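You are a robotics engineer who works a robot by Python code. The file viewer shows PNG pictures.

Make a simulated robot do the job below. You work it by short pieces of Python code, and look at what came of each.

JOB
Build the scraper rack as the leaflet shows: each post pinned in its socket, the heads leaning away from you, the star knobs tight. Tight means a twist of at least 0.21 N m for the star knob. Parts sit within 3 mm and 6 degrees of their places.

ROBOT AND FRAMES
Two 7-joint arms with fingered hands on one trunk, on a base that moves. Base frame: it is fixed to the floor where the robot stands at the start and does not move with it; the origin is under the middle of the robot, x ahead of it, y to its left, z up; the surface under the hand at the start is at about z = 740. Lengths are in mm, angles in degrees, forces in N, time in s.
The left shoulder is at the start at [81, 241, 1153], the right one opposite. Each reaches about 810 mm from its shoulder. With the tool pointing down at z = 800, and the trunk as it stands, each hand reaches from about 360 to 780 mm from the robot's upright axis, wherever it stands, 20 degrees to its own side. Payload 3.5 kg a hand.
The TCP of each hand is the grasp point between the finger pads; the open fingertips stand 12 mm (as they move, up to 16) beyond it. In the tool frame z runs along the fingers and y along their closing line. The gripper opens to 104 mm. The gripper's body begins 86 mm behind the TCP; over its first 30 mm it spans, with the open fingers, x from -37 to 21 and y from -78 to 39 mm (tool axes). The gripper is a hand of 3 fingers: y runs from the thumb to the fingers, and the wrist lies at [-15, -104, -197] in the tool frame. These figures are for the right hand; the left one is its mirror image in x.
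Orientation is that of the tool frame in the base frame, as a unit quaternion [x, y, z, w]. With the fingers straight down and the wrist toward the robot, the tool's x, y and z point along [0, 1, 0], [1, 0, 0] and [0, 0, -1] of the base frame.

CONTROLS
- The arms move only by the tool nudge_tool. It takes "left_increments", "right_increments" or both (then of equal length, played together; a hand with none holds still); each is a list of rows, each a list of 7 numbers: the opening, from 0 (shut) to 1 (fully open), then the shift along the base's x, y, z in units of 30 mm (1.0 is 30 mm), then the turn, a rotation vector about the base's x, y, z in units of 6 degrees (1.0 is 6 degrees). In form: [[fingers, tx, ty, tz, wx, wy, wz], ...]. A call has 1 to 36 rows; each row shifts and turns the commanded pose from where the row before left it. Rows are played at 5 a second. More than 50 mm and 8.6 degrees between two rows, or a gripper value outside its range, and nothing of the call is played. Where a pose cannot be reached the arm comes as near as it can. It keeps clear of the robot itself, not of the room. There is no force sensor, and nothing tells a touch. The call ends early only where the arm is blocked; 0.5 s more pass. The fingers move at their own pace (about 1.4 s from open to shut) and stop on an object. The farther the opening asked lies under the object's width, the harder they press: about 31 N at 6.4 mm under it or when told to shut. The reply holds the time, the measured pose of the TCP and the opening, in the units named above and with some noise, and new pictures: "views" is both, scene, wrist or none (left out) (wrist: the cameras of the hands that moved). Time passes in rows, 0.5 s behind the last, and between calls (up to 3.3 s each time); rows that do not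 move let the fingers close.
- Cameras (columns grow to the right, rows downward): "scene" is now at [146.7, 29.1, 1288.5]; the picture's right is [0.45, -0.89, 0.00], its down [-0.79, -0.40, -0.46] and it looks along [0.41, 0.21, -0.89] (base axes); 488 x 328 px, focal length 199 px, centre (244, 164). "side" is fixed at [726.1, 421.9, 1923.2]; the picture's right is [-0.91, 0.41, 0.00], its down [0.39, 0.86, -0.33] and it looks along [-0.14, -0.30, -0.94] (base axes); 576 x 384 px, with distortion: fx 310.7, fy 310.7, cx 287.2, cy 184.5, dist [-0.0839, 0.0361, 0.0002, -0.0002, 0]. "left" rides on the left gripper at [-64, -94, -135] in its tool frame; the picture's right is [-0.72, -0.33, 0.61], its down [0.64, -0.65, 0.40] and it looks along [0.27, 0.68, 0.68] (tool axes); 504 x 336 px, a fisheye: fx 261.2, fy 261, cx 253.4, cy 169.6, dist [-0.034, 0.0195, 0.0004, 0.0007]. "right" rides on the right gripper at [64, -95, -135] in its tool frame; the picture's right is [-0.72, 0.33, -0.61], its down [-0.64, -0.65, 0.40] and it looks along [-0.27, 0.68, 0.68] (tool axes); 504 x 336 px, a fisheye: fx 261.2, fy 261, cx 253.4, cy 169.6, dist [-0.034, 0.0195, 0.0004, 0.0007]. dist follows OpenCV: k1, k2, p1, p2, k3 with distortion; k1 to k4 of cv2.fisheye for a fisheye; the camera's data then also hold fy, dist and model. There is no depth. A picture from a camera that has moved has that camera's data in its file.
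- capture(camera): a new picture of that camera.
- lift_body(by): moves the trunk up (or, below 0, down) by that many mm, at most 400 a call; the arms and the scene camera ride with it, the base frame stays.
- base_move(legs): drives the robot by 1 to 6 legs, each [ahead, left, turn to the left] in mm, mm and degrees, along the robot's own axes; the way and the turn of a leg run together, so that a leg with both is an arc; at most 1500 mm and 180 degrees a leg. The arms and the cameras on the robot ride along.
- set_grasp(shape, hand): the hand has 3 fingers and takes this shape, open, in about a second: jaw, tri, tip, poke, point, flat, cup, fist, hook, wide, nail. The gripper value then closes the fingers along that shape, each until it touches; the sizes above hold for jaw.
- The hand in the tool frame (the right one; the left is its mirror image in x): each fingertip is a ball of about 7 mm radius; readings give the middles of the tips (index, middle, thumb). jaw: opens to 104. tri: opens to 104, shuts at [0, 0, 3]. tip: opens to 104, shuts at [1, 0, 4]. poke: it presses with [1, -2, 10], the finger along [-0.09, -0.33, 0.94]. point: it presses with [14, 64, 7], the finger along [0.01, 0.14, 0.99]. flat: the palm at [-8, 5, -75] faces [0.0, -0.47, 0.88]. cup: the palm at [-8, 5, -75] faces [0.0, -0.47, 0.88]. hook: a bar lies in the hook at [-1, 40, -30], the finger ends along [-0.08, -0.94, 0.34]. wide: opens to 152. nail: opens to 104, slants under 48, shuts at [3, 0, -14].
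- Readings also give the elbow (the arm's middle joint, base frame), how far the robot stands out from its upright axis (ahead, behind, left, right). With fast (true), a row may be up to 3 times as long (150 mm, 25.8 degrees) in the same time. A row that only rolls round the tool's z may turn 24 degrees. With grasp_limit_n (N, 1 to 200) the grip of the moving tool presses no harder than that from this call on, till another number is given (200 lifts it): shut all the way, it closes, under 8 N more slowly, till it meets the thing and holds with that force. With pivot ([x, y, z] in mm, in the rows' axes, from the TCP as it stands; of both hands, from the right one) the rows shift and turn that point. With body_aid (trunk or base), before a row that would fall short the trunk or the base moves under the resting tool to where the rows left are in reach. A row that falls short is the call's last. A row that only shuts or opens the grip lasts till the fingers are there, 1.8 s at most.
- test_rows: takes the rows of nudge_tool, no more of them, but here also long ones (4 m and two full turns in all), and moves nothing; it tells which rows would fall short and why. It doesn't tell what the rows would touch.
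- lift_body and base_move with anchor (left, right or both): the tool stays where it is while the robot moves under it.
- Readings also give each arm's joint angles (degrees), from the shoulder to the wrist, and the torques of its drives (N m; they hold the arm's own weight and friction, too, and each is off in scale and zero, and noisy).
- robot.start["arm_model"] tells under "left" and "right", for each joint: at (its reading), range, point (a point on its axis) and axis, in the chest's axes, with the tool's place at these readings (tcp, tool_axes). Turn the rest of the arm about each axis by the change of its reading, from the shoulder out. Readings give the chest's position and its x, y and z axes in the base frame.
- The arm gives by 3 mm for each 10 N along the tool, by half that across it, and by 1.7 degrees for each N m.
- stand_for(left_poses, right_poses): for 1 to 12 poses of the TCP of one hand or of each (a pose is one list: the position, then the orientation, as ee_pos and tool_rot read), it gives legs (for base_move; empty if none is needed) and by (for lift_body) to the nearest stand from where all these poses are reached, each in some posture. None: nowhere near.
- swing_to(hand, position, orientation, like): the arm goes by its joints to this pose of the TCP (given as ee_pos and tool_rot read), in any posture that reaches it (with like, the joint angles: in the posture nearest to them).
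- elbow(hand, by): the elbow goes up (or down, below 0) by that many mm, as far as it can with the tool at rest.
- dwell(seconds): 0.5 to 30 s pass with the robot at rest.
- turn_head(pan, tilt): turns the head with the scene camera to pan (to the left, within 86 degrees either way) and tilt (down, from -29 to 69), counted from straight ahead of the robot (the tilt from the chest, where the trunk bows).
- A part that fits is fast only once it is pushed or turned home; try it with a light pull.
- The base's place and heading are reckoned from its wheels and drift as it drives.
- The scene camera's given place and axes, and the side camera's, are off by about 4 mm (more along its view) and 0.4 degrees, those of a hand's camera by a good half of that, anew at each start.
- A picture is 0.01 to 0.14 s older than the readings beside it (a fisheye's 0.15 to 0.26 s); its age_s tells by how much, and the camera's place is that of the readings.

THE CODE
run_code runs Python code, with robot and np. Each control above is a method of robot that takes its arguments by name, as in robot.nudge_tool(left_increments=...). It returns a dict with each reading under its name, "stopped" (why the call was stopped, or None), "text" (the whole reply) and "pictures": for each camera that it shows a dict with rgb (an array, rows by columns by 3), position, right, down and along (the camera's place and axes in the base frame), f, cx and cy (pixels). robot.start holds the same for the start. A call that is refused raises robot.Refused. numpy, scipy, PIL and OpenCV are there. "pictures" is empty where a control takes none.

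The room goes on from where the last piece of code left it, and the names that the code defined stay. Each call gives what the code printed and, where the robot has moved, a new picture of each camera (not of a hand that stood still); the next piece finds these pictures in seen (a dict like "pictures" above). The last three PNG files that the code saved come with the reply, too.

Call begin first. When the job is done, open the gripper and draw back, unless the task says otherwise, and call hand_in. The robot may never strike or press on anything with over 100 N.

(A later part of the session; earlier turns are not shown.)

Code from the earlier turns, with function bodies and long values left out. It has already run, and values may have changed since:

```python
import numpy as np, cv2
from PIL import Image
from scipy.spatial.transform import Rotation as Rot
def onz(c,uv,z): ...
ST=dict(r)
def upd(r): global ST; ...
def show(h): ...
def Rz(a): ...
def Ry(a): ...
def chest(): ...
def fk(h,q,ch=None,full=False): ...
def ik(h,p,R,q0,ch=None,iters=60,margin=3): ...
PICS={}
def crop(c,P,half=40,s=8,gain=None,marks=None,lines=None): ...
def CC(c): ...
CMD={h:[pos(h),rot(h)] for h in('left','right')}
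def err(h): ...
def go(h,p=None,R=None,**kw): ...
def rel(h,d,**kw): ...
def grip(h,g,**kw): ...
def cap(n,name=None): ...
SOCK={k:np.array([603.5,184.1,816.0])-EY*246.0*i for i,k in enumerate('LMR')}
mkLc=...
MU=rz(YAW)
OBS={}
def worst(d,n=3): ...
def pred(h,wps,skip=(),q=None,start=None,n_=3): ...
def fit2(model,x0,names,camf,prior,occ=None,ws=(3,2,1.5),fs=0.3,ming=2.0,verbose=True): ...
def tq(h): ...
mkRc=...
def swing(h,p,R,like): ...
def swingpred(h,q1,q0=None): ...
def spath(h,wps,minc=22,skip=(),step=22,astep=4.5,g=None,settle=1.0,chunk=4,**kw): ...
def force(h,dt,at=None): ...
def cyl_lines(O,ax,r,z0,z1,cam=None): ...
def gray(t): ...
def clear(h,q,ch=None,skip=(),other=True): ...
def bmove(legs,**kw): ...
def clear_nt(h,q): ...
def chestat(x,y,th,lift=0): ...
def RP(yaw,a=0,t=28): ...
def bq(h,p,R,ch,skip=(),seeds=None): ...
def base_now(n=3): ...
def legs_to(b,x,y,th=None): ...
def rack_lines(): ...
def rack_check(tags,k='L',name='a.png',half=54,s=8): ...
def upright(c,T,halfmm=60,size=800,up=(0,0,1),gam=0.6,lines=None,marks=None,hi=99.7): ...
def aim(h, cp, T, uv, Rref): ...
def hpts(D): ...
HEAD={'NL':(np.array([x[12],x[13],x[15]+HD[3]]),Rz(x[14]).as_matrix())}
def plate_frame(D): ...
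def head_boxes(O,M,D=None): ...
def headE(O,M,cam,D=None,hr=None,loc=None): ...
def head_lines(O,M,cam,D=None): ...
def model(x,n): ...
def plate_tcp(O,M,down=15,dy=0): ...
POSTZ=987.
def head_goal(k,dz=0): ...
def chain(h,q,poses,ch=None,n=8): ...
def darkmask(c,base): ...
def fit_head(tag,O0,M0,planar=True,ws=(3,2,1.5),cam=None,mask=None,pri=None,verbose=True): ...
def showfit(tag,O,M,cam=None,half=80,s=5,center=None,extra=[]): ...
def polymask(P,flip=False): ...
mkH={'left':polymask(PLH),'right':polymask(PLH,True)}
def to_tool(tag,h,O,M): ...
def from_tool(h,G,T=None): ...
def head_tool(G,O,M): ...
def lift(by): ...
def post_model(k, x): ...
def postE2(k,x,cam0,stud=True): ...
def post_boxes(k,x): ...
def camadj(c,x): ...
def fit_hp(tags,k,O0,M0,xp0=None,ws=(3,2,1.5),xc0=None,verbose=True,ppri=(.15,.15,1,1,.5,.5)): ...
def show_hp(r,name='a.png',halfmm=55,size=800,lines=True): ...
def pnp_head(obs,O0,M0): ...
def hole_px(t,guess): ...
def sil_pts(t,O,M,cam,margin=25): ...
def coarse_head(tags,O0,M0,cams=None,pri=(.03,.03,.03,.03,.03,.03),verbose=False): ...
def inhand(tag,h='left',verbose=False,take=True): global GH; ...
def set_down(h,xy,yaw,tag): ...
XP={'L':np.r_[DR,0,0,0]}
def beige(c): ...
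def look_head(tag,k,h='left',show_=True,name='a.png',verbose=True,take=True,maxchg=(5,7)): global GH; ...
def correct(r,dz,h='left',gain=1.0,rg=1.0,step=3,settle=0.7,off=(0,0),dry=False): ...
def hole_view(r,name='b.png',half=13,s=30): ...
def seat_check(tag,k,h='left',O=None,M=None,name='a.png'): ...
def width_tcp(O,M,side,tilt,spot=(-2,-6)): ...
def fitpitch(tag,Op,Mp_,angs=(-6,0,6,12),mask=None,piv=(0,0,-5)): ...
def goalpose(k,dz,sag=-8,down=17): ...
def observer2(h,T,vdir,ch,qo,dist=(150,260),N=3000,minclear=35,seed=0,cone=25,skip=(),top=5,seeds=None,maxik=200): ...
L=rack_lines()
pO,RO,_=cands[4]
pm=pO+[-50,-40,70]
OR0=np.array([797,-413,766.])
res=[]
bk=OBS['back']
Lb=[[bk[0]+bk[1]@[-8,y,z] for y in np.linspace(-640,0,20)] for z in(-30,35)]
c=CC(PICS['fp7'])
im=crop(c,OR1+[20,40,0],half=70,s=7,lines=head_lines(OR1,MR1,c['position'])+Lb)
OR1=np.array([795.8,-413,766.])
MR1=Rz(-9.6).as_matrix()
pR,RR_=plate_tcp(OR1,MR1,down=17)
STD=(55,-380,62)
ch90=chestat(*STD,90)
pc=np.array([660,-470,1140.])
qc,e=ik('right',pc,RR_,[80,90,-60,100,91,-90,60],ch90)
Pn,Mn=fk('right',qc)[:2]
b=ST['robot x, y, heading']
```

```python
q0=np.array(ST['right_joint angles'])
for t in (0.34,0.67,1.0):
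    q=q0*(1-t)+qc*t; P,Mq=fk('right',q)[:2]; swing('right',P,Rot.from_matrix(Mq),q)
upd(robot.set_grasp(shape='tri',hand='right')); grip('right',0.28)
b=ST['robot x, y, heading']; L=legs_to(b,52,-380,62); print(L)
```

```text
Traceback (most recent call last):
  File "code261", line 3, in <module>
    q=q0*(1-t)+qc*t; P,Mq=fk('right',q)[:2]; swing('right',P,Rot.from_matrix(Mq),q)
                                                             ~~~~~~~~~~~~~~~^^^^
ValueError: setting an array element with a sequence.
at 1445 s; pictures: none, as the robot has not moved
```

```python
q0=np.array(ST['right_joint angles'])
for t in (0.34,0.67,1.0):
    q=q0*(1-t)+qc*t; P,Mq=fk('right',q,None,True)[:2]; swing('right',P,Rot.from_matrix(Mq),q)
upd(robot.set_grasp(shape='tri',hand='right')); grip('right',0.28)
b=ST['robot x, y, heading']; L=legs_to(b,52,-380,62); print(L)
```

```text
swing err (array([-0.1, -0.3, -0.5]), array([-0.1, -0. ,  0.3]))
right pos [ 612.3 -537.9 1219.2] w 10.5 x [0.059, 0.539, -0.84] y [0.512, 0.707, 0.489] z [0.857, -0.459, -0.234] 
   q [91.4, 42.7, -89.2, 99.3, -17.0, -32.1, 44.9] tq [16.1, -0.02, 9.4, 0.33, -0.37, -0.31, 0.01] elb [145.0, -663.0, 1233.3] t 1447.8
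swing err (array([-0.5, -2. , -0.1]), array([-0.1, -0.2, -0.1]))
right pos [ 323.8 -861.8 1134.2] w 10.5 x [0.73, 0.657, -0.187] y [0.671, -0.638, 0.379] z [0.13, -0.402, -0.906] 
   q [86.2, 82.6, -75.3, 106.3, 37.6, -64.3, 53.5] tq [9.68, 1.1, 8.94, 0.19, -0.55, 0.27, 0.03] elb [-60.4, -705.8, 1251.7] t 1450.4
swing err (array([ 0.8, -0.2,  0.8]), array([-0. , -0.1,  0.3]))
right pos [   5.8 -771.6 1142.5] w 10.5 x [0.998, -0.058, 0.002] y [-0.052, -0.914, -0.403] z [0.025, 0.403, -0.915] 
   q [78.0, 123.6, -60.3, 113.0, 93.0, -93.9, 63.1] tq [-0.22, 2.33, 7.77, -1.05, -0.16, 0.1, -0.04] elb [-233.7, -599.6, 1307.6] t 1453.2
right width 30.6 tips [[8.1, 21.1, 4.2], [-9.1, 21.1, 4.0], [-0.4, -22.3, 2.9]]
[[99.91942833603943, -197.12328081938742, 0.0], [0.0, 0.0, 84.0]]
at 1456 s; pictures: scene, right, side
```

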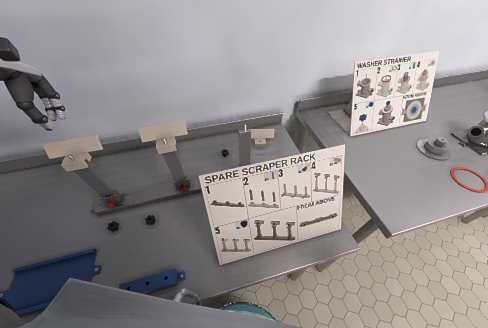

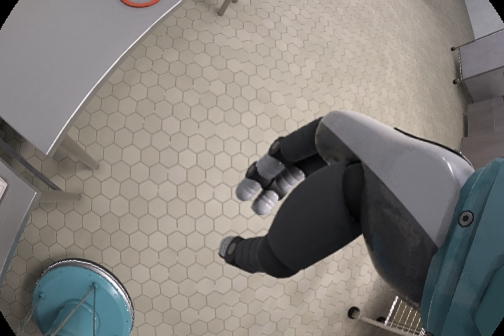

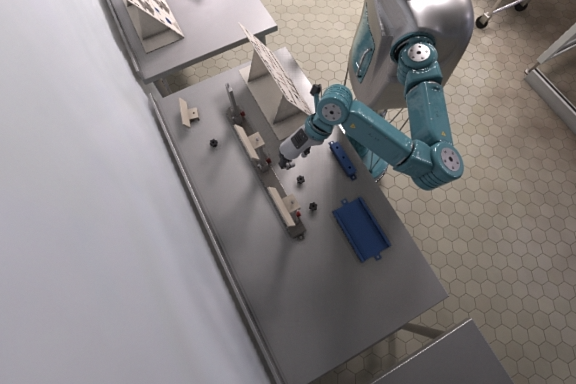

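```python
c=cap('right','cart'); c=CC(PICS['cart'])
for uv in [(355,314),(455,50),(455,82),(90,165),(75,197)]: print(uv,onz(c,np.array(uv,float),30))
c2=CC(PICS['side0'])
for uv in [(522,8),(482,22),(528,72)]: print(uv,onz(c2,np.array(uv,float),30))
```

```text
(355, 314) [-1643.6  -810.2    30. ]
(455, 50) [-2531.4 -5827.2    30. ]
(455, 82) [-2483.6 -4655.8    30. ]
(90, 165) [ 362.8 -724.    30. ]
(75, 197) [ 335.1 -555.8   30. ]
(522, 8) [-2034.   -808.2    30. ]
(482, 22) [-1611.   -815.2    30. ]
(528, 72) [-1633.5  -251.4    30. ]
at 1456 s; pictures: none, as the robot has not moved
```

```python
bmove(L[:1]); b=ST['robot x, y, heading']; bmove([[0.,0.,float(62-b[2])]]); show('right'); show('left')
c=cap('right','hr3'); PICS['hr3']['mask']=mkRc; c=CC(PICS['hr3'])
L_=rack_lines()
Image.fromarray(crop(c,[720,-380,800],half=120,s=5,lines=L_+head_lines(OR1,MR1,c['position'])+Lb)).save('a.png')
```

```text
base [51.5, -384.9, -21.8] []
base [53.8, -387.2, 59.4] []
right pos [ 650.7 -501.6 1142.6] w 30.7 x [0.208, 0.978, 0.002] y [0.895, -0.189, -0.404] z [-0.395, 0.086, -0.915] 
   q [78.0, 123.7, -60.3, 113.0, 93.0, -93.9, 63.1] tq [-0.4, 2.53, 7.87, -1.06, -0.15, 0.07, -0.04] elb [442.0, -711.1, 1309.4] t 1464.5
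left pos [-148.9  180.9 1151.8] w 23.0 x [-0.998, 0.06, 0.028] y [0.056, 0.991, -0.119] z [-0.035, -0.117, -0.993] 
   q [81.0, 91.8, -53.5, 121.0, 76.0, -92.7, 53.0] tq [5.5, 2.27, 5.68, -1.63, -0.34, 0.38, -0.03] elb [-379.1, -47.0, 1265.8] t 1464.5
crop origin 16 25 s 5
at 1464 s; pictures: scene, right, left, side, a.png
```

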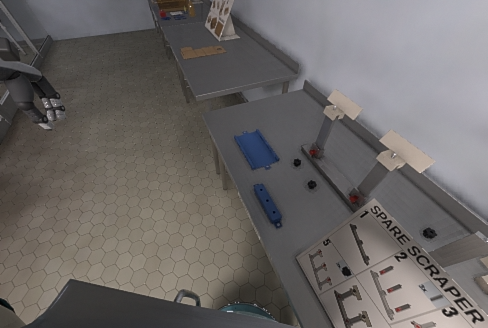

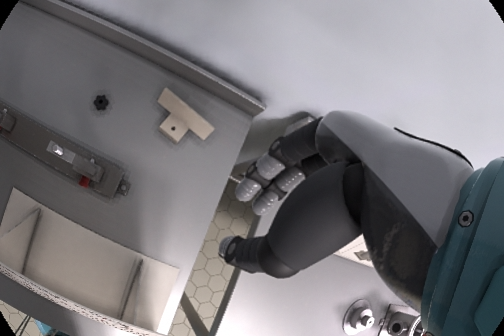

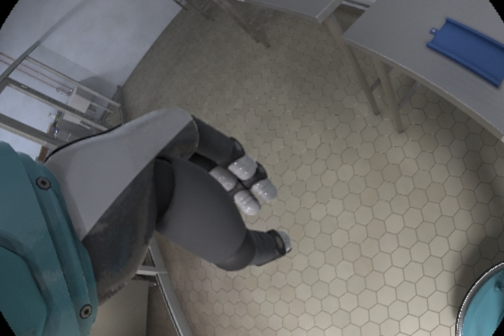

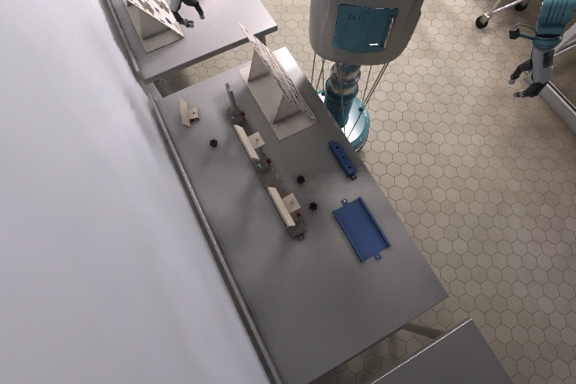

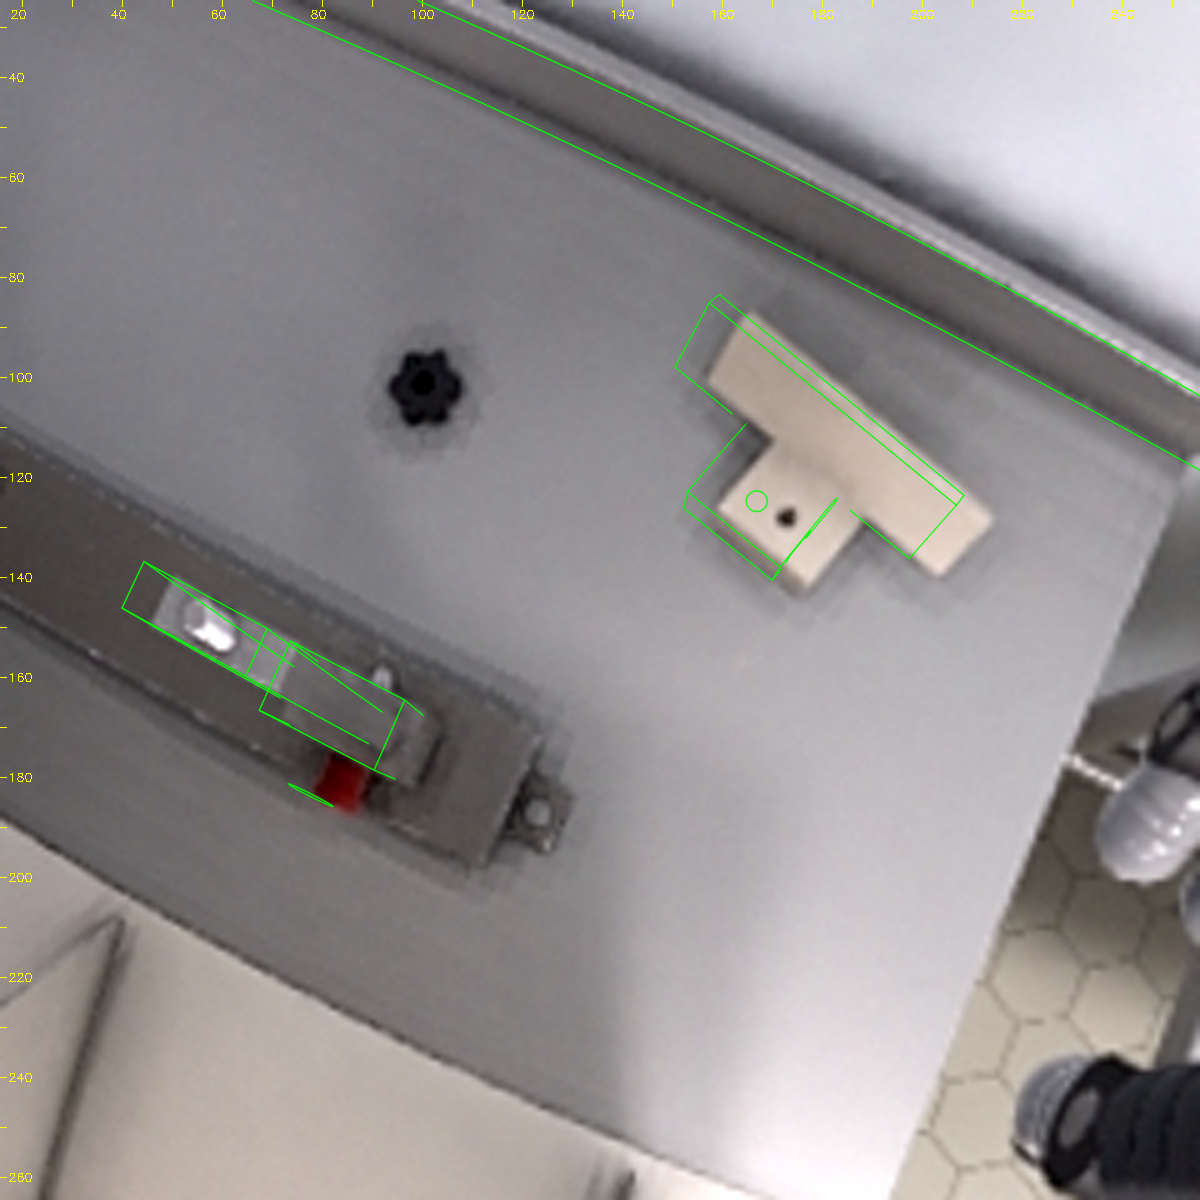

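```python
O_,M_=coarse_head(['hr3'],OR1+[0,-12,0],MR1,pri=(.03,.03,1,10,10,.03)); O_,M_=fit_head('hr3',O_,M_,planar=True,pri=[.05,.05,5,10,10,.05]); print(O_,Rot.from_matrix(M_).as_rotvec(degrees=True))
OR2,MR2=O_,M_; OR2[2]=766; OBS['hR']=(OR2+MR2@[17,0,9],MR2,(38,72,36))
pR,RR_=plate_tcp(OR2,MR2,down=17)
spath('right',[(np.array([790,-435,1050.]),RR_)],minc=40,step=22)
ch0=chestat(*ST['robot x, y, heading'],0); q,e=ik('right',[790,-435,960],RR_,ST['right_joint angles'],ch0); print(q.round(),worst(clear('right',q,ch0,other=False)))
```

```text
{'hr3': (80, 0.55)}
head delta [0.12, -0.3, 0.02, 0.0, 0.0, 0.03] sd [0.34, 0.52, 0.13, 0.06, 0.06, 0.53]
[ 802.1 -428.5  748.8] [ -0.   -0.  -10.2]
right clear {'wall': 89, 'postR': 160, 'leaf': 193} q [69.8, 95.1, -63.7, 77.2, 81.5, -83.3, 52.8]
[ 71. 101. -64.  84.  85. -81.  54.] {'wall': 92, 'leaf': 110, 'hR': 121}
at 1469 s; pictures: scene, right, side
```

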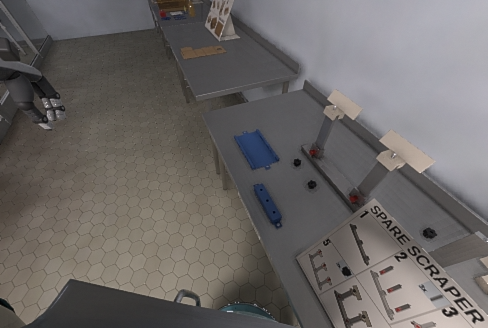

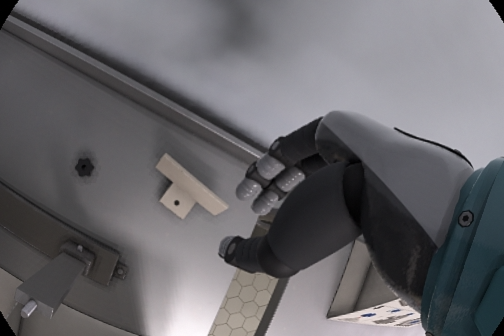

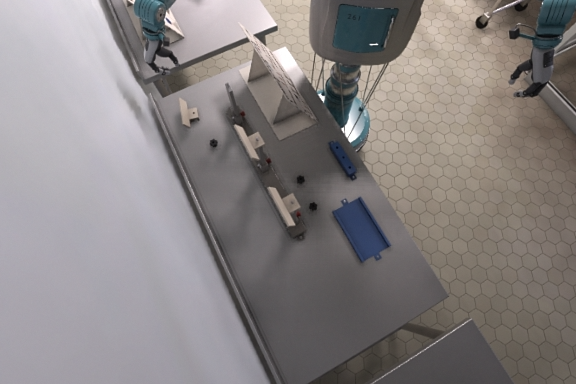

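```python
lift(-90); show('right'); print(worst(clear('right',ST['right_joint angles'])))
c=cap('right','hr4'); c['mask']=mkRc
def slide_z(tag,O,z=766):
    cp=CC(PICS[tag])['position']; return cp+(O-cp)*(z-cp[2])/(O[2]-cp[2])
O_,M_=coarse_head(['hr4'],slide_z('hr3',np.array([802.1,-428.5,748.8])),MR2,pri=(.03,.03,1,10,10,.03)); O_,M_=fit_head('hr4',O_,M_,planar=True,pri=[.05,.05,.05,10,10,.05]); print(O_,Rot.from_matrix(M_).as_rotvec(degrees=True),slide_z('hr4',O_))
Image.fromarray(showfit('hr4',O_,M_,half=70,s=8)).save('a.png')
```

```text
trunk [-258.0, 496.0] [-147.8  180.4 1061.4] [ 792.3 -434.3  959.8] []
right pos [ 792.3 -434.3  959.8] w 30.7 x [0.179, 0.984, 0.002] y [0.899, -0.163, -0.406] z [-0.399, 0.075, -0.914] 
   q [49.5, 103.5, -49.7, 82.1, 90.8, -74.8, 53.5] tq [5.01, 7.35, 7.96, -0.88, -0.13, 0.12, -0.03] elb [545.4, -611.0, 1209.5] t 1472.0
{'wall': 91, 'hR': 121, 'leaf': 129}
{'hr4': (123, 0.52)}
head delta [-0.94, 1.21, 7.95, -0.01, -0.01, -0.09] sd [0.22, 0.25, 1.17, 0.07, 0.06, 0.27]
[ 797.7 -428.1  765. ] [ -0.   -0.  -10.1] [ 797.7 -427.9  766. ]
crop origin 117 133 s 8
at 1472 s; pictures: scene, right, left, side, a.png
```

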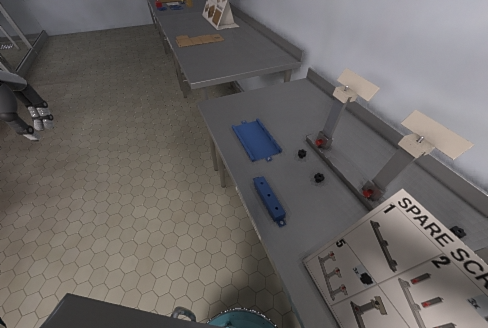

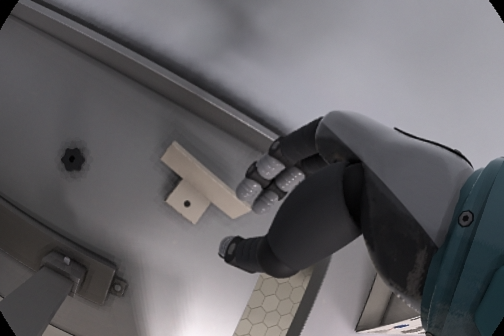

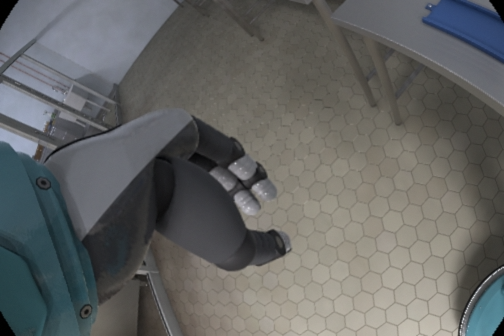

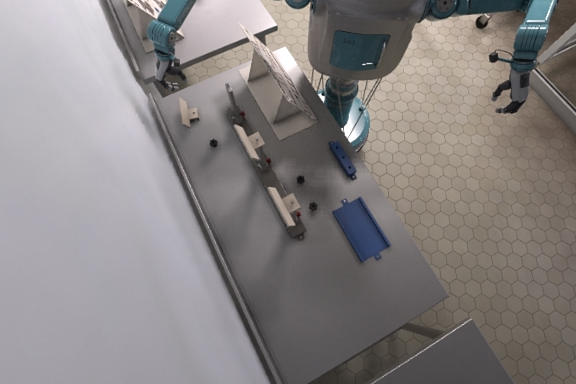

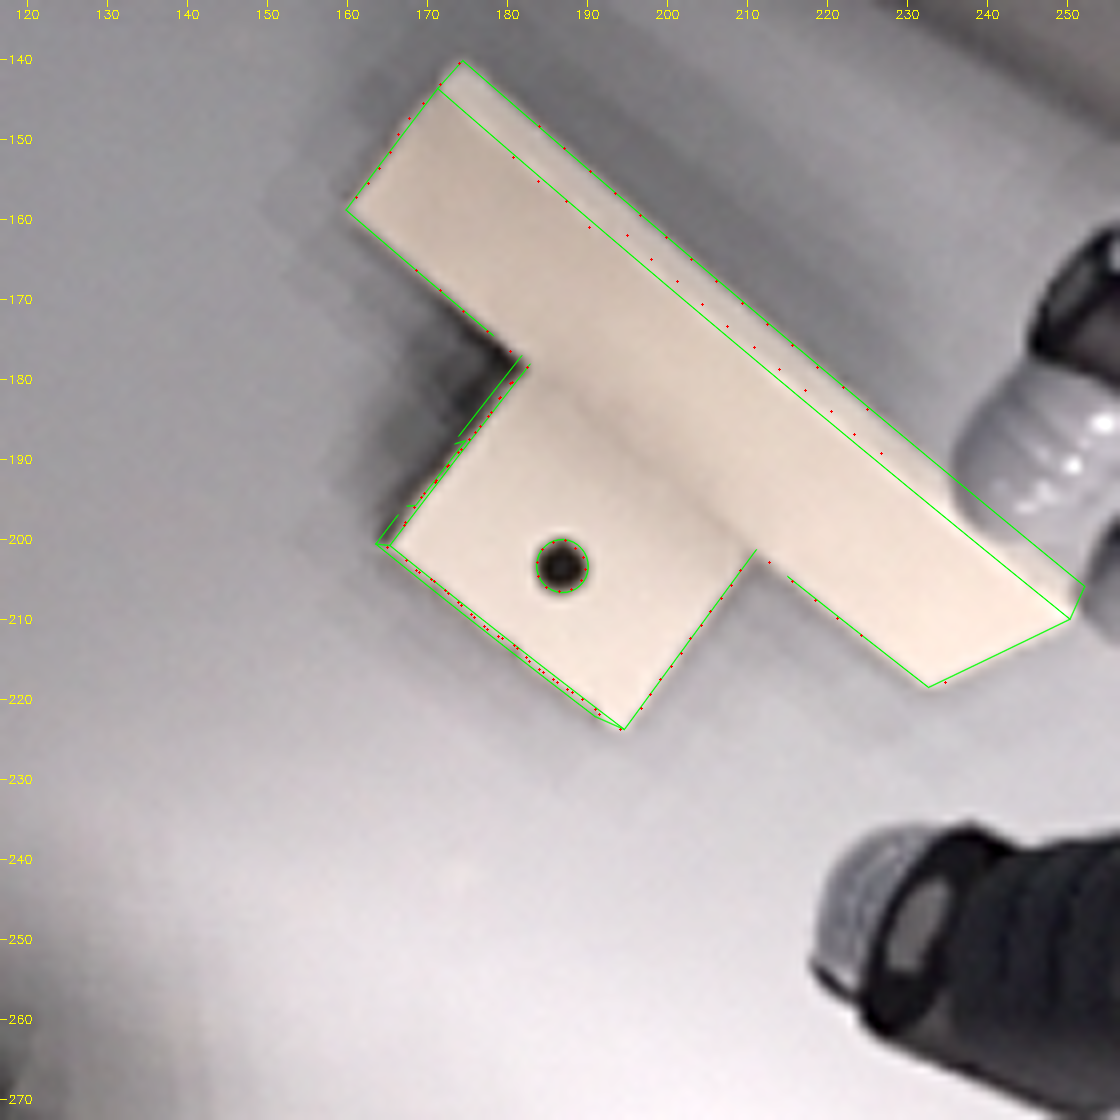

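```python
OR3=np.array([797.7,-428,766.]); MR3=Rz(-10.1).as_matrix(); OBS['hR']=(OR3+MR3@[17,0,9],MR3,(38,72,36))
pR,RR_=plate_tcp(OR3,MR3,down=17); pre=pR-RR_.apply([0,0,38])+[-3,0,0]
print(pred('right',[(pre+[-8,0,50],RR_),(pre,RR_),(pR,RR_)],skip=('hR',),n_=4))
spath('right',[(pre+[-8,0,50],RR_),(pre,RR_)],minc=10,skip=('hR',),g=0.25,step=12,chunk=2)
c=cap('right','hr5'); print('mkH' , list(mkH.keys())); c['mask']=mkRc
O_,M_=fit_head('hr5',OR3,MR3,planar=True); print(O_,Rot.from_matrix(M_).as_rotvec(degrees=True))
Image.fromarray(showfit('hr5',O_,M_,half=110,s=4)).save('a.png')
```

```text
({'back': 16, 'table': 19, 'wall': 35, 'leaf': 57}, 0, [42, 82, -56, 55, 88, -57, 43])
right clear {'back': 29, 'wall': 37, 'table': 56} q [44.8, 82.8, -52.1, 54.1, 85.9, -63.1, 41.4]
mkH ['left', 'right']
{'hr5': (111, 0.52)}
head delta [-2.1, -0.12, 0.51, -0.0, 0.0, -0.19] sd [0.14, 0.14, 0.54, 0.06, 0.06, 0.24]
[ 795.6 -428.1  766.5] [ -0.    0.  -10.3]
crop origin 75 151 s 4
at 1479 s; pictures: scene, right, side, a.png
```

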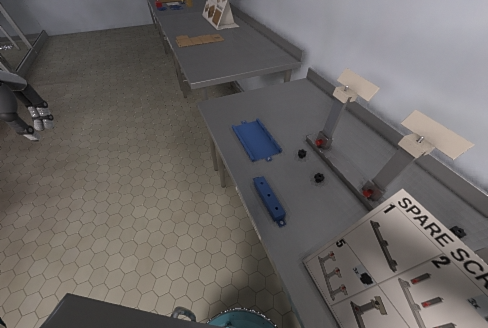

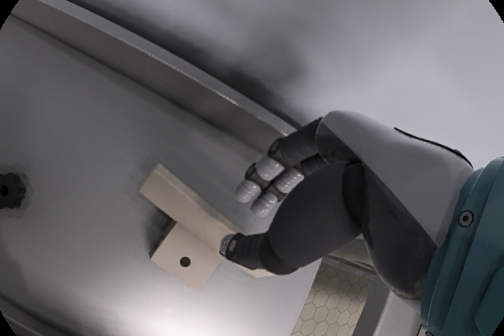

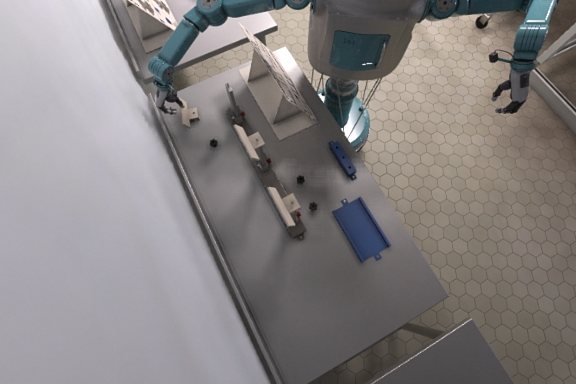

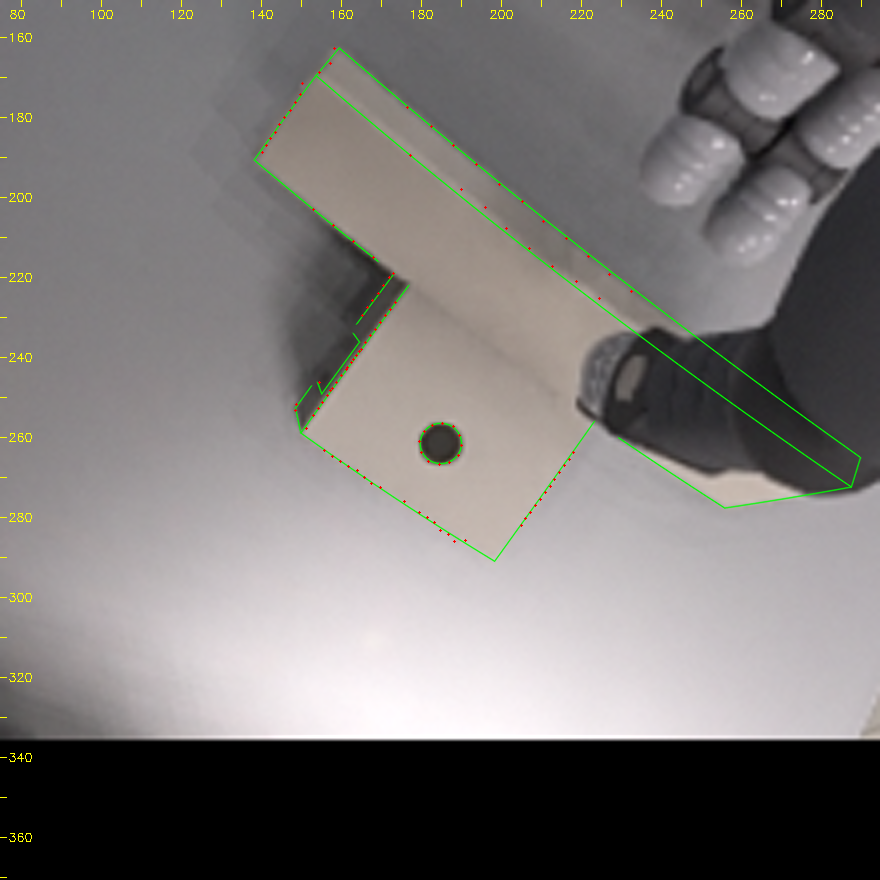

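```python
Om=np.array([796.0,-428.1,766.0]); Mm=Rz(-10.2).as_matrix(); pP,RPl=plate_tcp(Om,Mm,down=17)
go('right',pP-RPl.apply([0,0,15]),RPl,step=6,g=0.25); t0=tq('right'); go('right',pP,RPl,step=4); print(force('right',tq('right')-t0),err('right'),worst(clear('right',ST['right_joint angles'],skip=('hR',)),4))
grip('right',0.13,grasp_limit_n=200); grip('right',0.035)
cap('right','hr6'); PICS['hr6']['mask']=mkH['right']
O8,M8=fit_head('hr6',Om,Mm,planar=False); print(O8,Rot.from_matrix(M8).as_rotvec(degrees=True)); GH=to_tool('hr6','right',O8,M8); print(GH[0])
rel('right',[-3,0,12],step=4,free=False)
O9,M9=inhand('hr7','right'); print(O9,Rot.from_matrix(M9).as_rotvec(degrees=True))
Image.fromarray(showfit('hr7',O9,M9,half=110,s=4)).save('a.png')
```

```text
[-0.   0.  -0.2] (array([-0.2,  0.8, -0.4]), array([-0.,  0., -0.])) {'table': 19, 'back': 20, 'wall': 51, 'leaf': 57}
right width 13.5 tips [[9.0, 13.2, 4.0], [-8.8, 14.0, 4.5], [-0.2, -15.3, 3.4]]
right width 6.3 tips [[8.9, 8.3, 3.5], [-9.4, 8.9, 3.4], [0.4, -7.8, 2.3]]
{'hr6': (136, 0.34)}
head delta [0.21, -0.59, 0.32, -0.34, 1.54, -0.22] sd [0.1, 0.13, 0.42, 0.37, 0.45, 0.15]
[ 796.2 -428.7  766.3] [ -0.5   1.5 -10.4]
[ -1.8 -26.   32.6]
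hr7 t 1488.0 change [-0.5  0.5  1.7] [-1.9 -0.6 -0.1] tips [[8.2, 8.8, 3.9], [-9.4, 8.9, 3.4], [-0.2, -8.8, 2.7]]
[ 792.3 -429.6  776.6] [ -1.2  -0.5 -10.1]
crop origin 97 149 s 4
at 1488 s; pictures: scene, right, side, a.png
```

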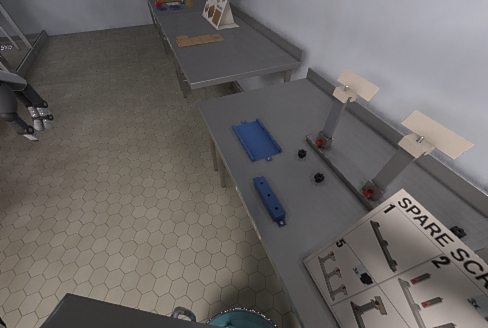

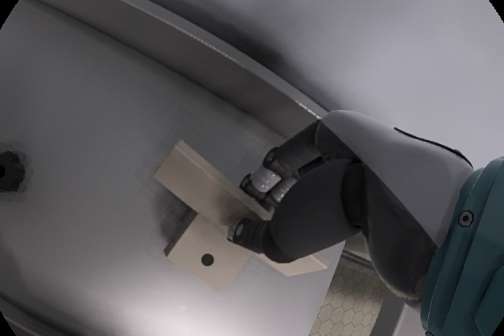

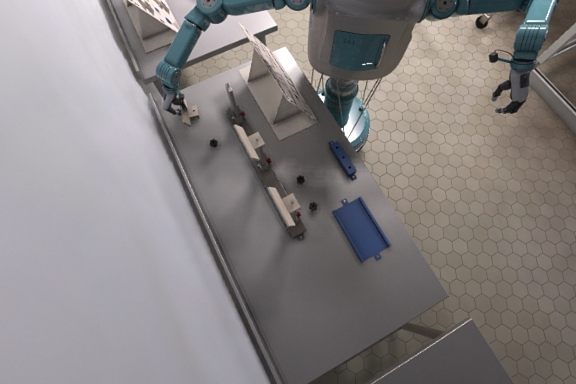

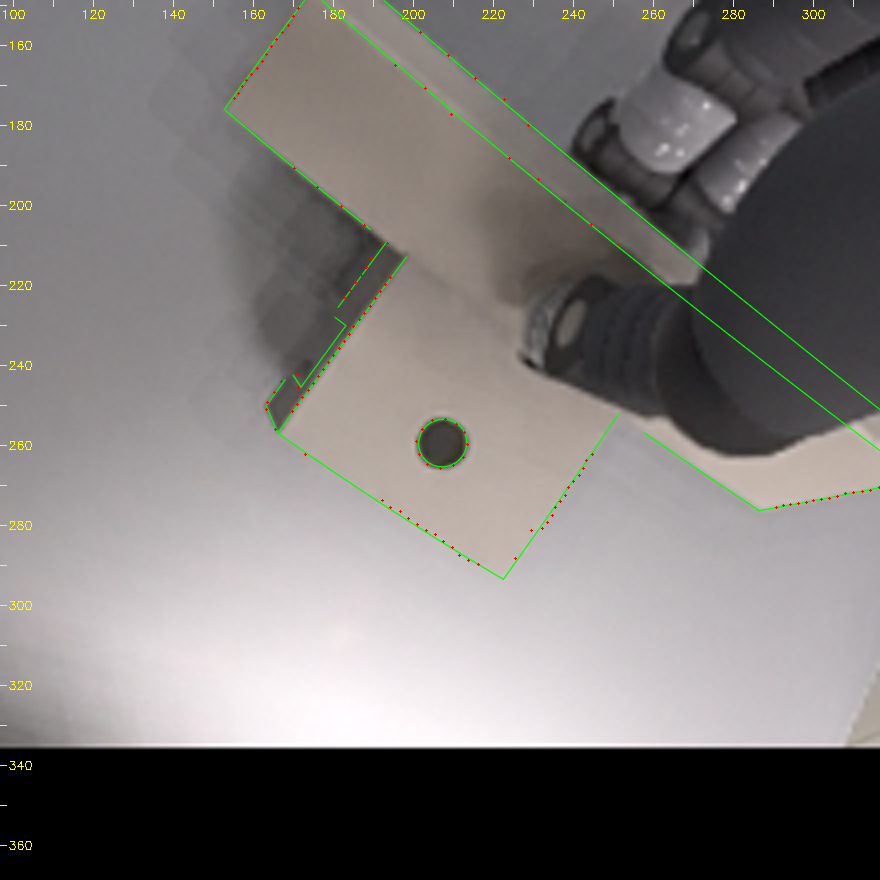

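```python
OBS.pop('hR',None)
pRg,RRg=goalpose('R',0,sag=-9); TPR=np.array([*SOCK['R'][:2],POSTZ+25])
for st in [(45,-280,27),(48,-250,25),(48,-300,30)]:
    ch=chestat(*st,90); a=bq('right',pRg,RRg,ch,skip=('postR',),seeds=[[84,44,-73,71,75,-93,49]]); print(st,a)
    cands=observer2('left',TPR,[0.62,-0.78,-0.2],ch,a[1],dist=(160,230),cone=25,N=8000,maxik=100,minclear=38,seeds=[[65,-12,-77,67,-77,24,3]],top=4)
```

```text
(45, -280, 27) (82, [85, 41, -73, 68, 76, -93, 48], {'leaf': 143, 'headM': 158})
296 93
39 [ 595.  -340.5 1103.1] {'d': 164, 'ang': 4, 'v': [0.57, -0.78, -0.25], 'uv': array([391., 119.]), 'cl': {'leaf': 51, 'arm': 53, 'headM': 56}, 'q': array([ 60., -10., -68.,  68., -68.,  26.,  -0.]), 'z': [0.84, -0.49, 0.23]}
42 [ 599.2 -317.3 1120.7] {'d': 176, 'ang': 0, 'v': [0.61, -0.77, -0.2], 'uv': array([375.,  87.]), 'cl': {'leaf': 42, 'arm': 48, 'headM': 61}, 'q': array([ 54.,  -8., -64.,  74., -70.,  18.,  -3.]), 'z': [0.88, -0.34, 0.34]}
43 [ 590.8 -349.5 1116.8] {'d': 163, 'ang': 7, 'v': [0.65, -0.7, -0.3], 'uv': array([408.,  98.]), 'cl': {'leaf': 50, 'arm': 56, 'headM': 75}, 'q': array([ 60.,  -9., -71.,  73., -74.,  17.,   6.]), 'z': [0.86, -0.43, 0.28]}
44 [ 593.6 -337.5 1067. ] {'d': 171, 'ang': 4, 'v': [0.56, -0.8, -0.21], 'uv': array([375., 228.]), 'cl': {'arm': 46, 'leaf': 50, 'postR': 50}, 'q': array([ 70., -14., -70.,  52., -59.,  45.,  24.]), 'z': [0.78, -0.59, -0.24]}
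(48, -250, 25) (82, [84, 43, -73, 70, 76, -93, 46], {'leaf': 143, 'headM': 158})
274 91
40 [ 595.  -340.5 1103.1] {'d': 164, 'ang': 4, 'v': [0.57, -0.78, -0.25], 'uv': array([391., 119.]), 'cl': {'arm': 50, 'leaf': 51, 'headM': 56}, 'q': array([ 60., -10., -70.,  69., -71.,  22.,   4.]), 'z': [0.84, -0.49, 0.23]}
42 [ 599.2 -317.3 1120.7] {'d': 176, 'ang': 0, 'v': [0.61, -0.77, -0.2], 'uv': array([375.,  87.]), 'cl': {'leaf': 42, 'arm': 46, 'headM': 61}, 'q': array([ 55.,  -8., -68.,  74., -74.,  12.,   2.]), 'z': [0.88, -0.34, 0.34]}
43 [ 590.8 -349.5 1116.8] {'d': 163, 'ang': 7, 'v': [0.65, -0.7, -0.3], 'uv': array([408.,  98.]), 'cl': {'leaf': 50, 'arm': 50, 'headM': 75}, 'q': array([ 63., -10., -76.,  73., -78.,  11.,  13.]), 'z': [0.86, -0.43, 0.28]}
44 [ 604.  -330.7 1089.3] {'d': 173, 'ang': 2, 'v': [0.63, -0.75, -0.2], 'uv': array([375., 151.]), 'cl': {'leaf': 39, 'arm': 45, 'postR': 66}, 'q': array([ 69.,  -8., -83.,  71., -79.,  10.,  34.]), 'z': [0.92, -0.39, 0.09]}
(48, -300, 30) (81, [84, 44, -72, 72, 76, -94, 52], {'leaf': 143, 'headM': 158})
288 91
39 [ 595.  -340.5 1103.1] {'d': 164, 'ang': 4, 'v': [0.57, -0.78, -0.25], 'uv': array([391., 119.]), 'cl': {'leaf': 52, 'arm': 52, 'headM': 56}, 'q': array([ 60., -11., -67.,  66., -66.,  30.,  -3.]), 'z': [0.84, -0.49, 0.23]}
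42 [ 599.2 -317.3 1120.7] {'d': 176, 'ang': 0, 'v': [0.61, -0.77, -0.2], 'uv': array([375.,  87.]), 'cl': {'leaf': 42, 'arm': 46, 'headM': 61}, 'q': array([ 54.,  -9., -63.,  72., -67.,  22.,  -7.]), 'z': [0.88, -0.34, 0.34]}
43 [ 590.8 -349.5 1116.8] {'d': 163, 'ang': 7, 'v': [0.65, -0.7, -0.3], 'uv': array([408.,  98.]), 'cl': {'leaf': 50, 'arm': 56, 'headM': 75}, 'q': array([ 59., -10., -70.,  71., -71.,  22.,   1.]), 'z': [0.86, -0.43, 0.28]}
44 [ 604.  -330.7 1089.3] {'d': 173, 'ang': 2, 'v': [0.63, -0.75, -0.2], 'uv': array([375., 151.]), 'cl': {'leaf': 39, 'arm': 46, 'postR': 66}, 'q': array([ 64.,  -8., -74.,  69., -72.,  21.,  18.]), 'z': [0.92, -0.39, 0.09]}
at 1488 s; pictures: none, as the robot has not moved
```

```python
Rc=CMD['right'][1]
spath('right',[(CMD['right'][0]+[-35,0,70],Rc),(np.array([770,-440,1040.]),Rc)],minc=15,step=16,astep=3)
lift(90)
Rc2=Rz(30)*Rc
spath('right',[(np.array([670,-300,1140.]),Rc2)],minc=40,step=18,astep=3.5)
O9,M9=inhand('hr8','right'); print(O9,Rot.from_matrix(M9).as_rotvec(degrees=True))
b=ST['robot x, y, heading']
for x,y,th in [b,(45,-275,59.4),(45,-275,45),(45,-275,27)]:
    ch=chestat(x,y,th,90); print(x,y,th,[worst(clear(h,ST[h+'_joint angles'],ch,other=False),2) for h in('left','right')],fk('right',ST['right_joint angles'],ch)[0])
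```

```text
right clear {'wall': 86, 'back': 89, 'table': 90} q [44.3, 112.4, -39.3, 86.5, 97.7, -81.0, 53.3]
trunk [-348.0, 406.0] [-148.9  180.8 1151. ] [ 769.  -440.4 1130.2] []
right clear {'postR': 109, 'wall': 155, 'leaf': 165} q [55.2, 79.2, -22.7, 101.0, 75.9, -110.6, 51.7]
hr8 t 1501.3 change [ 0.9 -0.   0.2] [-1.7  0.6 -0.1] tips [[8.4, 7.7, 4.6], [-8.7, 9.0, 2.4], [0.3, -9.8, 2.1]]
[ 635.6 -315.2 1115.4] [-0.1 -2.6 19.6]
53.8 -387.2 59.4 [{'table': 542, 'pins': 556}, {'postR': 107, 'leaf': 163}] [ 672.3 -303.5 1135.6]
45 -275 59.4 [{'table': 548, 'pins': 579}, {'headM': 98, 'postR': 137}] [ 663.5 -191.3 1135.6]
45 -275 45 [{'table': 455, 'cradle': 481}, {'postR': 107, 'leaf': 157}] [ 664.9 -347.8 1135.6]
45 -275 27 [{'cradle': 389, 'table': 392}, {'leaf': 159, 'nbleaf': 224}] [ 612.  -535.8 1135.6]
at 1501 s; pictures: scene, right, left, side
```

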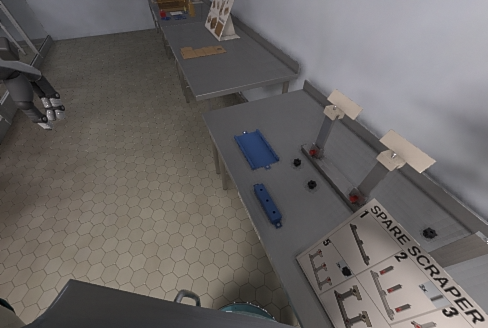

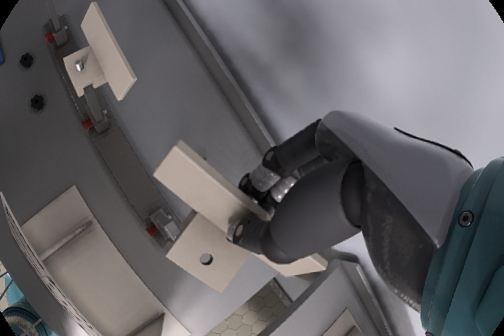

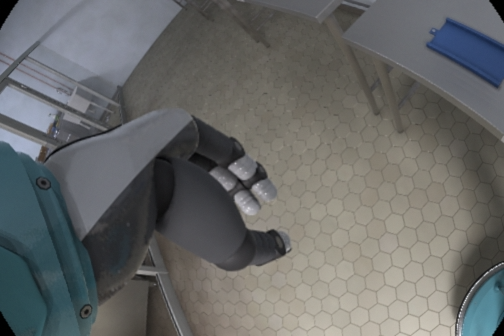

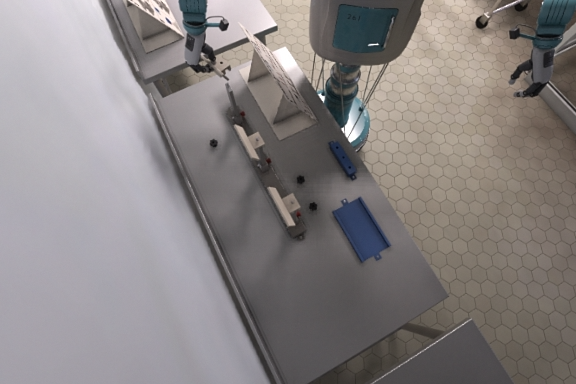

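```python
bmove(legs_to(b,45,-275,26))
O9,M9=inhand('hr9','right'); print(O9,Rot.from_matrix(M9).as_rotvec(degrees=True))
c=CC(PICS['hr9']); C,Ms,top,Mp=post_model('R',np.zeros(6)); L2=cyl_lines(top,Mp[:,2],4,0,24)
Image.fromarray(crop(c,[*SOCK['R'][:2],900],half=70,s=7,lines=rack_lines()+L2)).save('a.png')
ch=chest(); pl,Rl=head_tool(GH,*head_goal('R',20)); qo,e=ik('right',pl,Ry(6)*Rl,[85,41,-73,68,76,-93,48]); print(qo.round())
cands=observer2('left',TPR,[0.62,-0.78,-0.25],ch,qo,dist=(160,230),cone=22,N=9000,maxik=100,minclear=42,seeds=[[65,-12,-77,67,-77,24,3]],top=5)
```

```text
base [45.3, -272.1, 26.7] []
hr9 t 1505.7 change [-0.5  3.2  3.8] [-4.9  0.8 -1.1] tips [[8.0, 8.7, 4.0], [-9.0, 9.7, 3.5], [0.4, -10.9, 3.1]]
[ 576.6 -527.  1111.2] [ -0.2  -7.6 -12.4]
crop origin -6 59 s 7
[ 87.  39. -73.  61.  78. -98.  44.]
355 94
36 [ 601.9 -341.7 1105.2] {'d': 164, 'ang': 3, 'v': [0.58, -0.76, -0.29], 'uv': array([391., 119.]), 'cl': {'leaf': 58, 'arm': 58, 'headM': 59}, 'q': array([ 63., -11., -71.,  67., -70.,  23.,   8.]), 'z': [0.87, -0.46, 0.17]}
40 [ 591.3 -352.5 1115.7] {'d': 163, 'ang': 6, 'v': [0.63, -0.7, -0.33], 'uv': array([408.,  98.]), 'cl': {'leaf': 56, 'arm': 70, 'headM': 74}, 'q': array([ 63., -10., -73.,  71., -75.,  18.,   8.]), 'z': [0.86, -0.45, 0.26]}
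40 [ 603.3 -320.3 1121.5] {'d': 176, 'ang': 1, 'v': [0.59, -0.77, -0.25], 'uv': array([375.,  87.]), 'cl': {'leaf': 49, 'arm': 55, 'headM': 61}, 'q': array([ 58.,  -8., -69.,  72., -72.,  15.,   4.]), 'z': [0.89, -0.35, 0.29]}
42 [ 583.7 -357.1 1083.9] {'d': 169, 'ang': 7, 'v': [0.61, -0.71, -0.36], 'uv': array([417., 219.]), 'cl': {'leaf': 60, 'arm': 66, 'postR': 72}, 'q': array([ 73., -15., -75.,  57., -63.,  40.,  31.]), 'z': [0.78, -0.58, -0.24]}
42 [ 599.4 -336.  1103.4] {'d': 173, 'ang': 2, 'v': [0.62, -0.73, -0.27], 'uv': array([398., 143.]), 'cl': {'leaf': 47, 'arm': 55, 'headM': 69}, 'q': array([ 66.,  -9., -75.,  69., -72.,  20.,  23.]), 'z': [0.9, -0.43, 0.07]}
at 1506 s; pictures: scene, right, left, side, a.png
```

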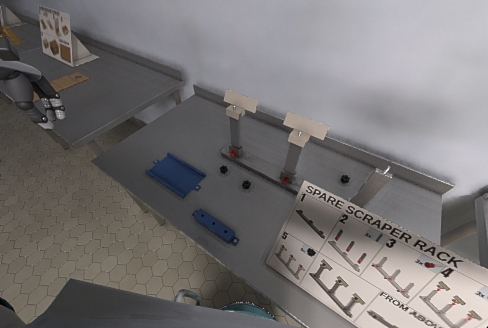

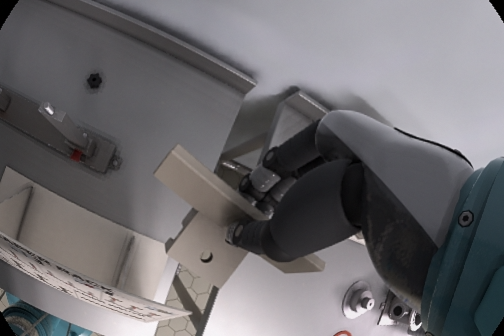

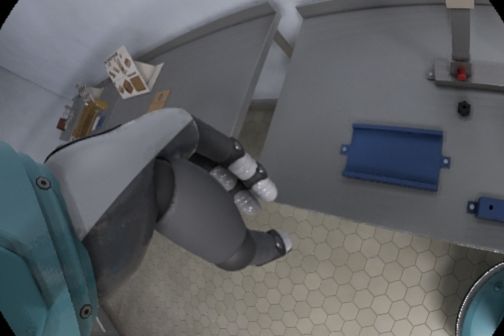

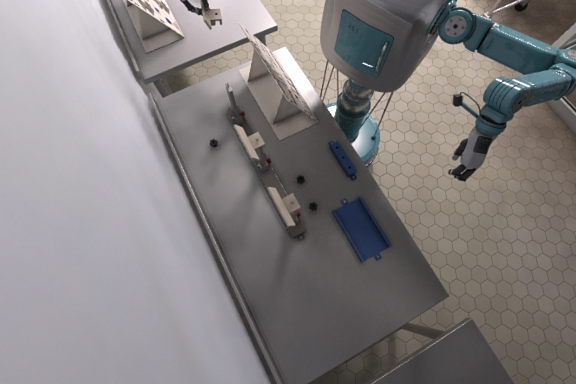

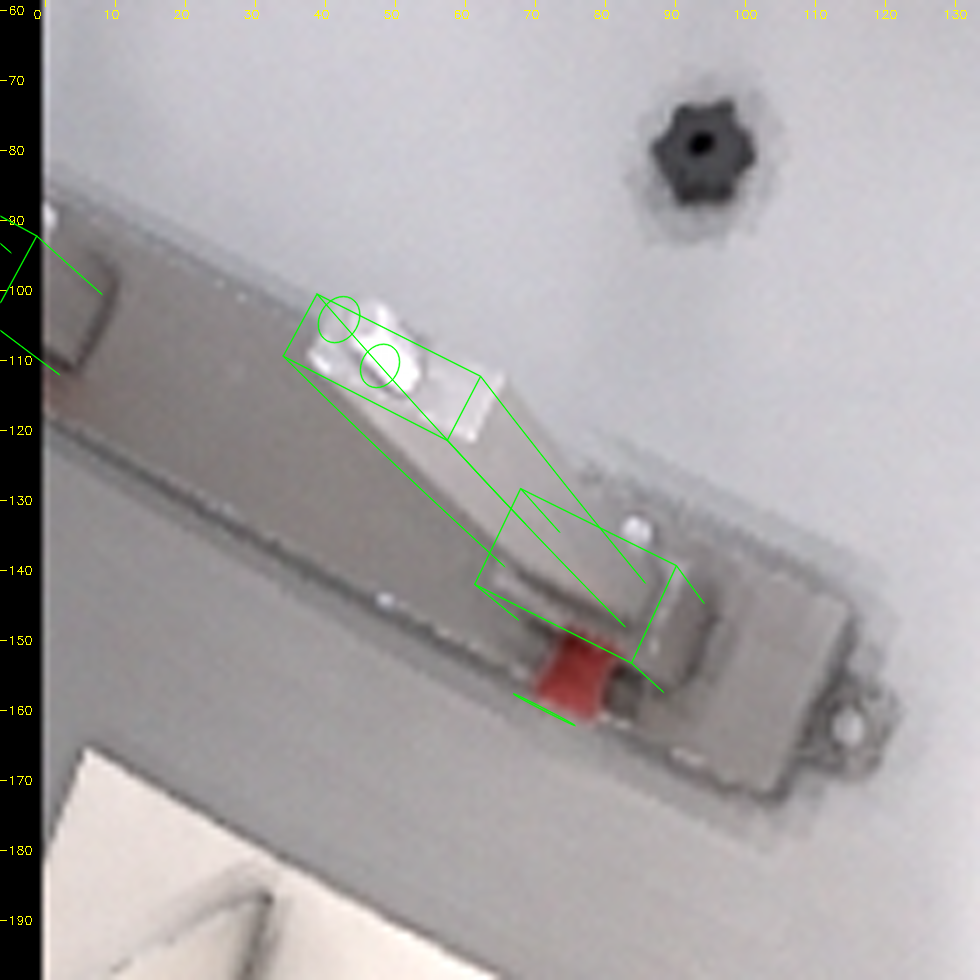

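```python
XP['R']=np.array([2.5,-4.5,-1,-0.3,0,0])
pO,RO,_=cands[1]; pO=pO+[2,-4,0]; pm=pO+[-50,40,60]; qm,e=ik('left',pm,RO,[65,-12,-77,67,-77,24,3]); print(qm.round(),e,swingpred('left',qm))
q0=np.array(ST['left_joint angles'])
for t in np.linspace(0,1,6): print(fk('left',q0*(1-t)+qm*t)[0])
p,R=head_tool(GH,*head_goal('R',72)); print(p,pred('right',[(np.array([660,-400,1130.]),R),(p+[2.5,-4.5,0],R)]))
```

```text
[  75.    3.  -81.   94. -110.   11.   61.] 0.25587304765661995 {'leaf': 90, 'headM': 124, 'postM': 145}
[ 180.3  312.1 1151.4]
[ 316.7  374.1 1143.7]
[ 459.2  325.  1181.1]
[ 566.3  146.  1232.2]
[ 587.5 -105.9 1238. ]
[ 543.5 -316.3 1175.8]
[ 671.9 -302.9 1088. ] ({'postR': 63, 'leaf': 155, 'headM': 173}, 0, [86, 40, -60, 69, 69, -106, 46])
at 1506 s; pictures: none, as the robot has not moved
```

```python
for t in (0.5,1.0):
    q=q0*(1-t)+qm*t; P,Mq=fk('left',q,None,True)[:2]
    if t==1: P,Rq=pm,RO
    else: Rq=Rot.from_matrix(Mq)
    swing('left',P,Rq,q)
grip('left',0.1)
O9,M9=inhand('hr10','right'); p,R=head_tool(GH,*head_goal('R',72))
spath('right',[(np.array([665,-400,1130.]),R),(p+[2.5,-4.5,0],R)],minc=30,step=18,astep=3)
spath('left',[(pO,RO)],minc=35,g=0.1,step=18)
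O9,M9=inhand('hr11','right')
r=look_head('r1','R','right')
```

```text
swing err (array([-0.1, -0.3,  0.6]), array([-0.1,  0.1,  0.1]))
left pos [ 520.9  250.  1209. ] w 23.2 x [-0.372, 0.873, 0.316] y [0.518, -0.087, 0.851] z [0.77, 0.48, -0.42] 
   q [96.0, 56.8, -98.8, 107.6, -24.4, -47.3, 92.5] tq [12.04, -0.29, 6.48, -0.65, -0.46, -0.22, 0.02] elb [47.2, 265.4, 1246.1] t 1509.3
swing err (array([-0.5, -0.4,  0.4]), array([-0.4, -0. ,  0.3]))
left pos [ 542.8 -316.9 1176.1] w 23.2 x [-0.403, -0.268, 0.875] y [-0.319, -0.855, -0.409] z [0.858, -0.444, 0.259] 
   q [79.0, 3.6, -85.6, 93.9, -121.4, 6.9, 76.5] tq [12.41, -1.77, 6.19, 0.91, 0.03, -0.8, -0.12] elb [247.8, 87.9, 1169.3] t 1512.8
left width 9.8 tips [[-8.9, 12.1, 4.1], [8.3, 12.7, 3.4], [0.2, -13.2, 3.2]]
hr10 t 1514.7 change [ 12.7 -17.2 -18.6] [38.3  1.9 17.8] tips [[9.4, 10.1, 5.1], [-8.9, 10.0, 4.9], [0.4, -11.2, 3.1]]
Traceback (most recent call last):
  File "code273", line 8, in <module>
    spath('right',[(np.array([665,-400,1130.]),R),(p+[2.5,-4.5,0],R)],minc=30,step=18,astep=3)
    ~~~~~^^^^^^^^^^^^^^^^^^^^^^^^^^^^^^^^^^^^^^^^^^^^^^^^^^^^^^^^^^^^^^^^^^^^^^^^^^^^^^^^^^^^^
  File "code63", line 6, in spath
    if min(w[0].values())<minc: raise RuntimeError('pred clearance %s'%(w,))
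                                ^^^^^^^^^^^^^^^^^^^^^^^^^^^^^^^^^^^^^^^^^^^^
RuntimeError: pred clearance ({'arm': 1, 'postR': 69, 'leaf': 87}, 0, [56, 54, -34, 113, 44, -86, 44])
at 1515 s; pictures: scene, left, side
```

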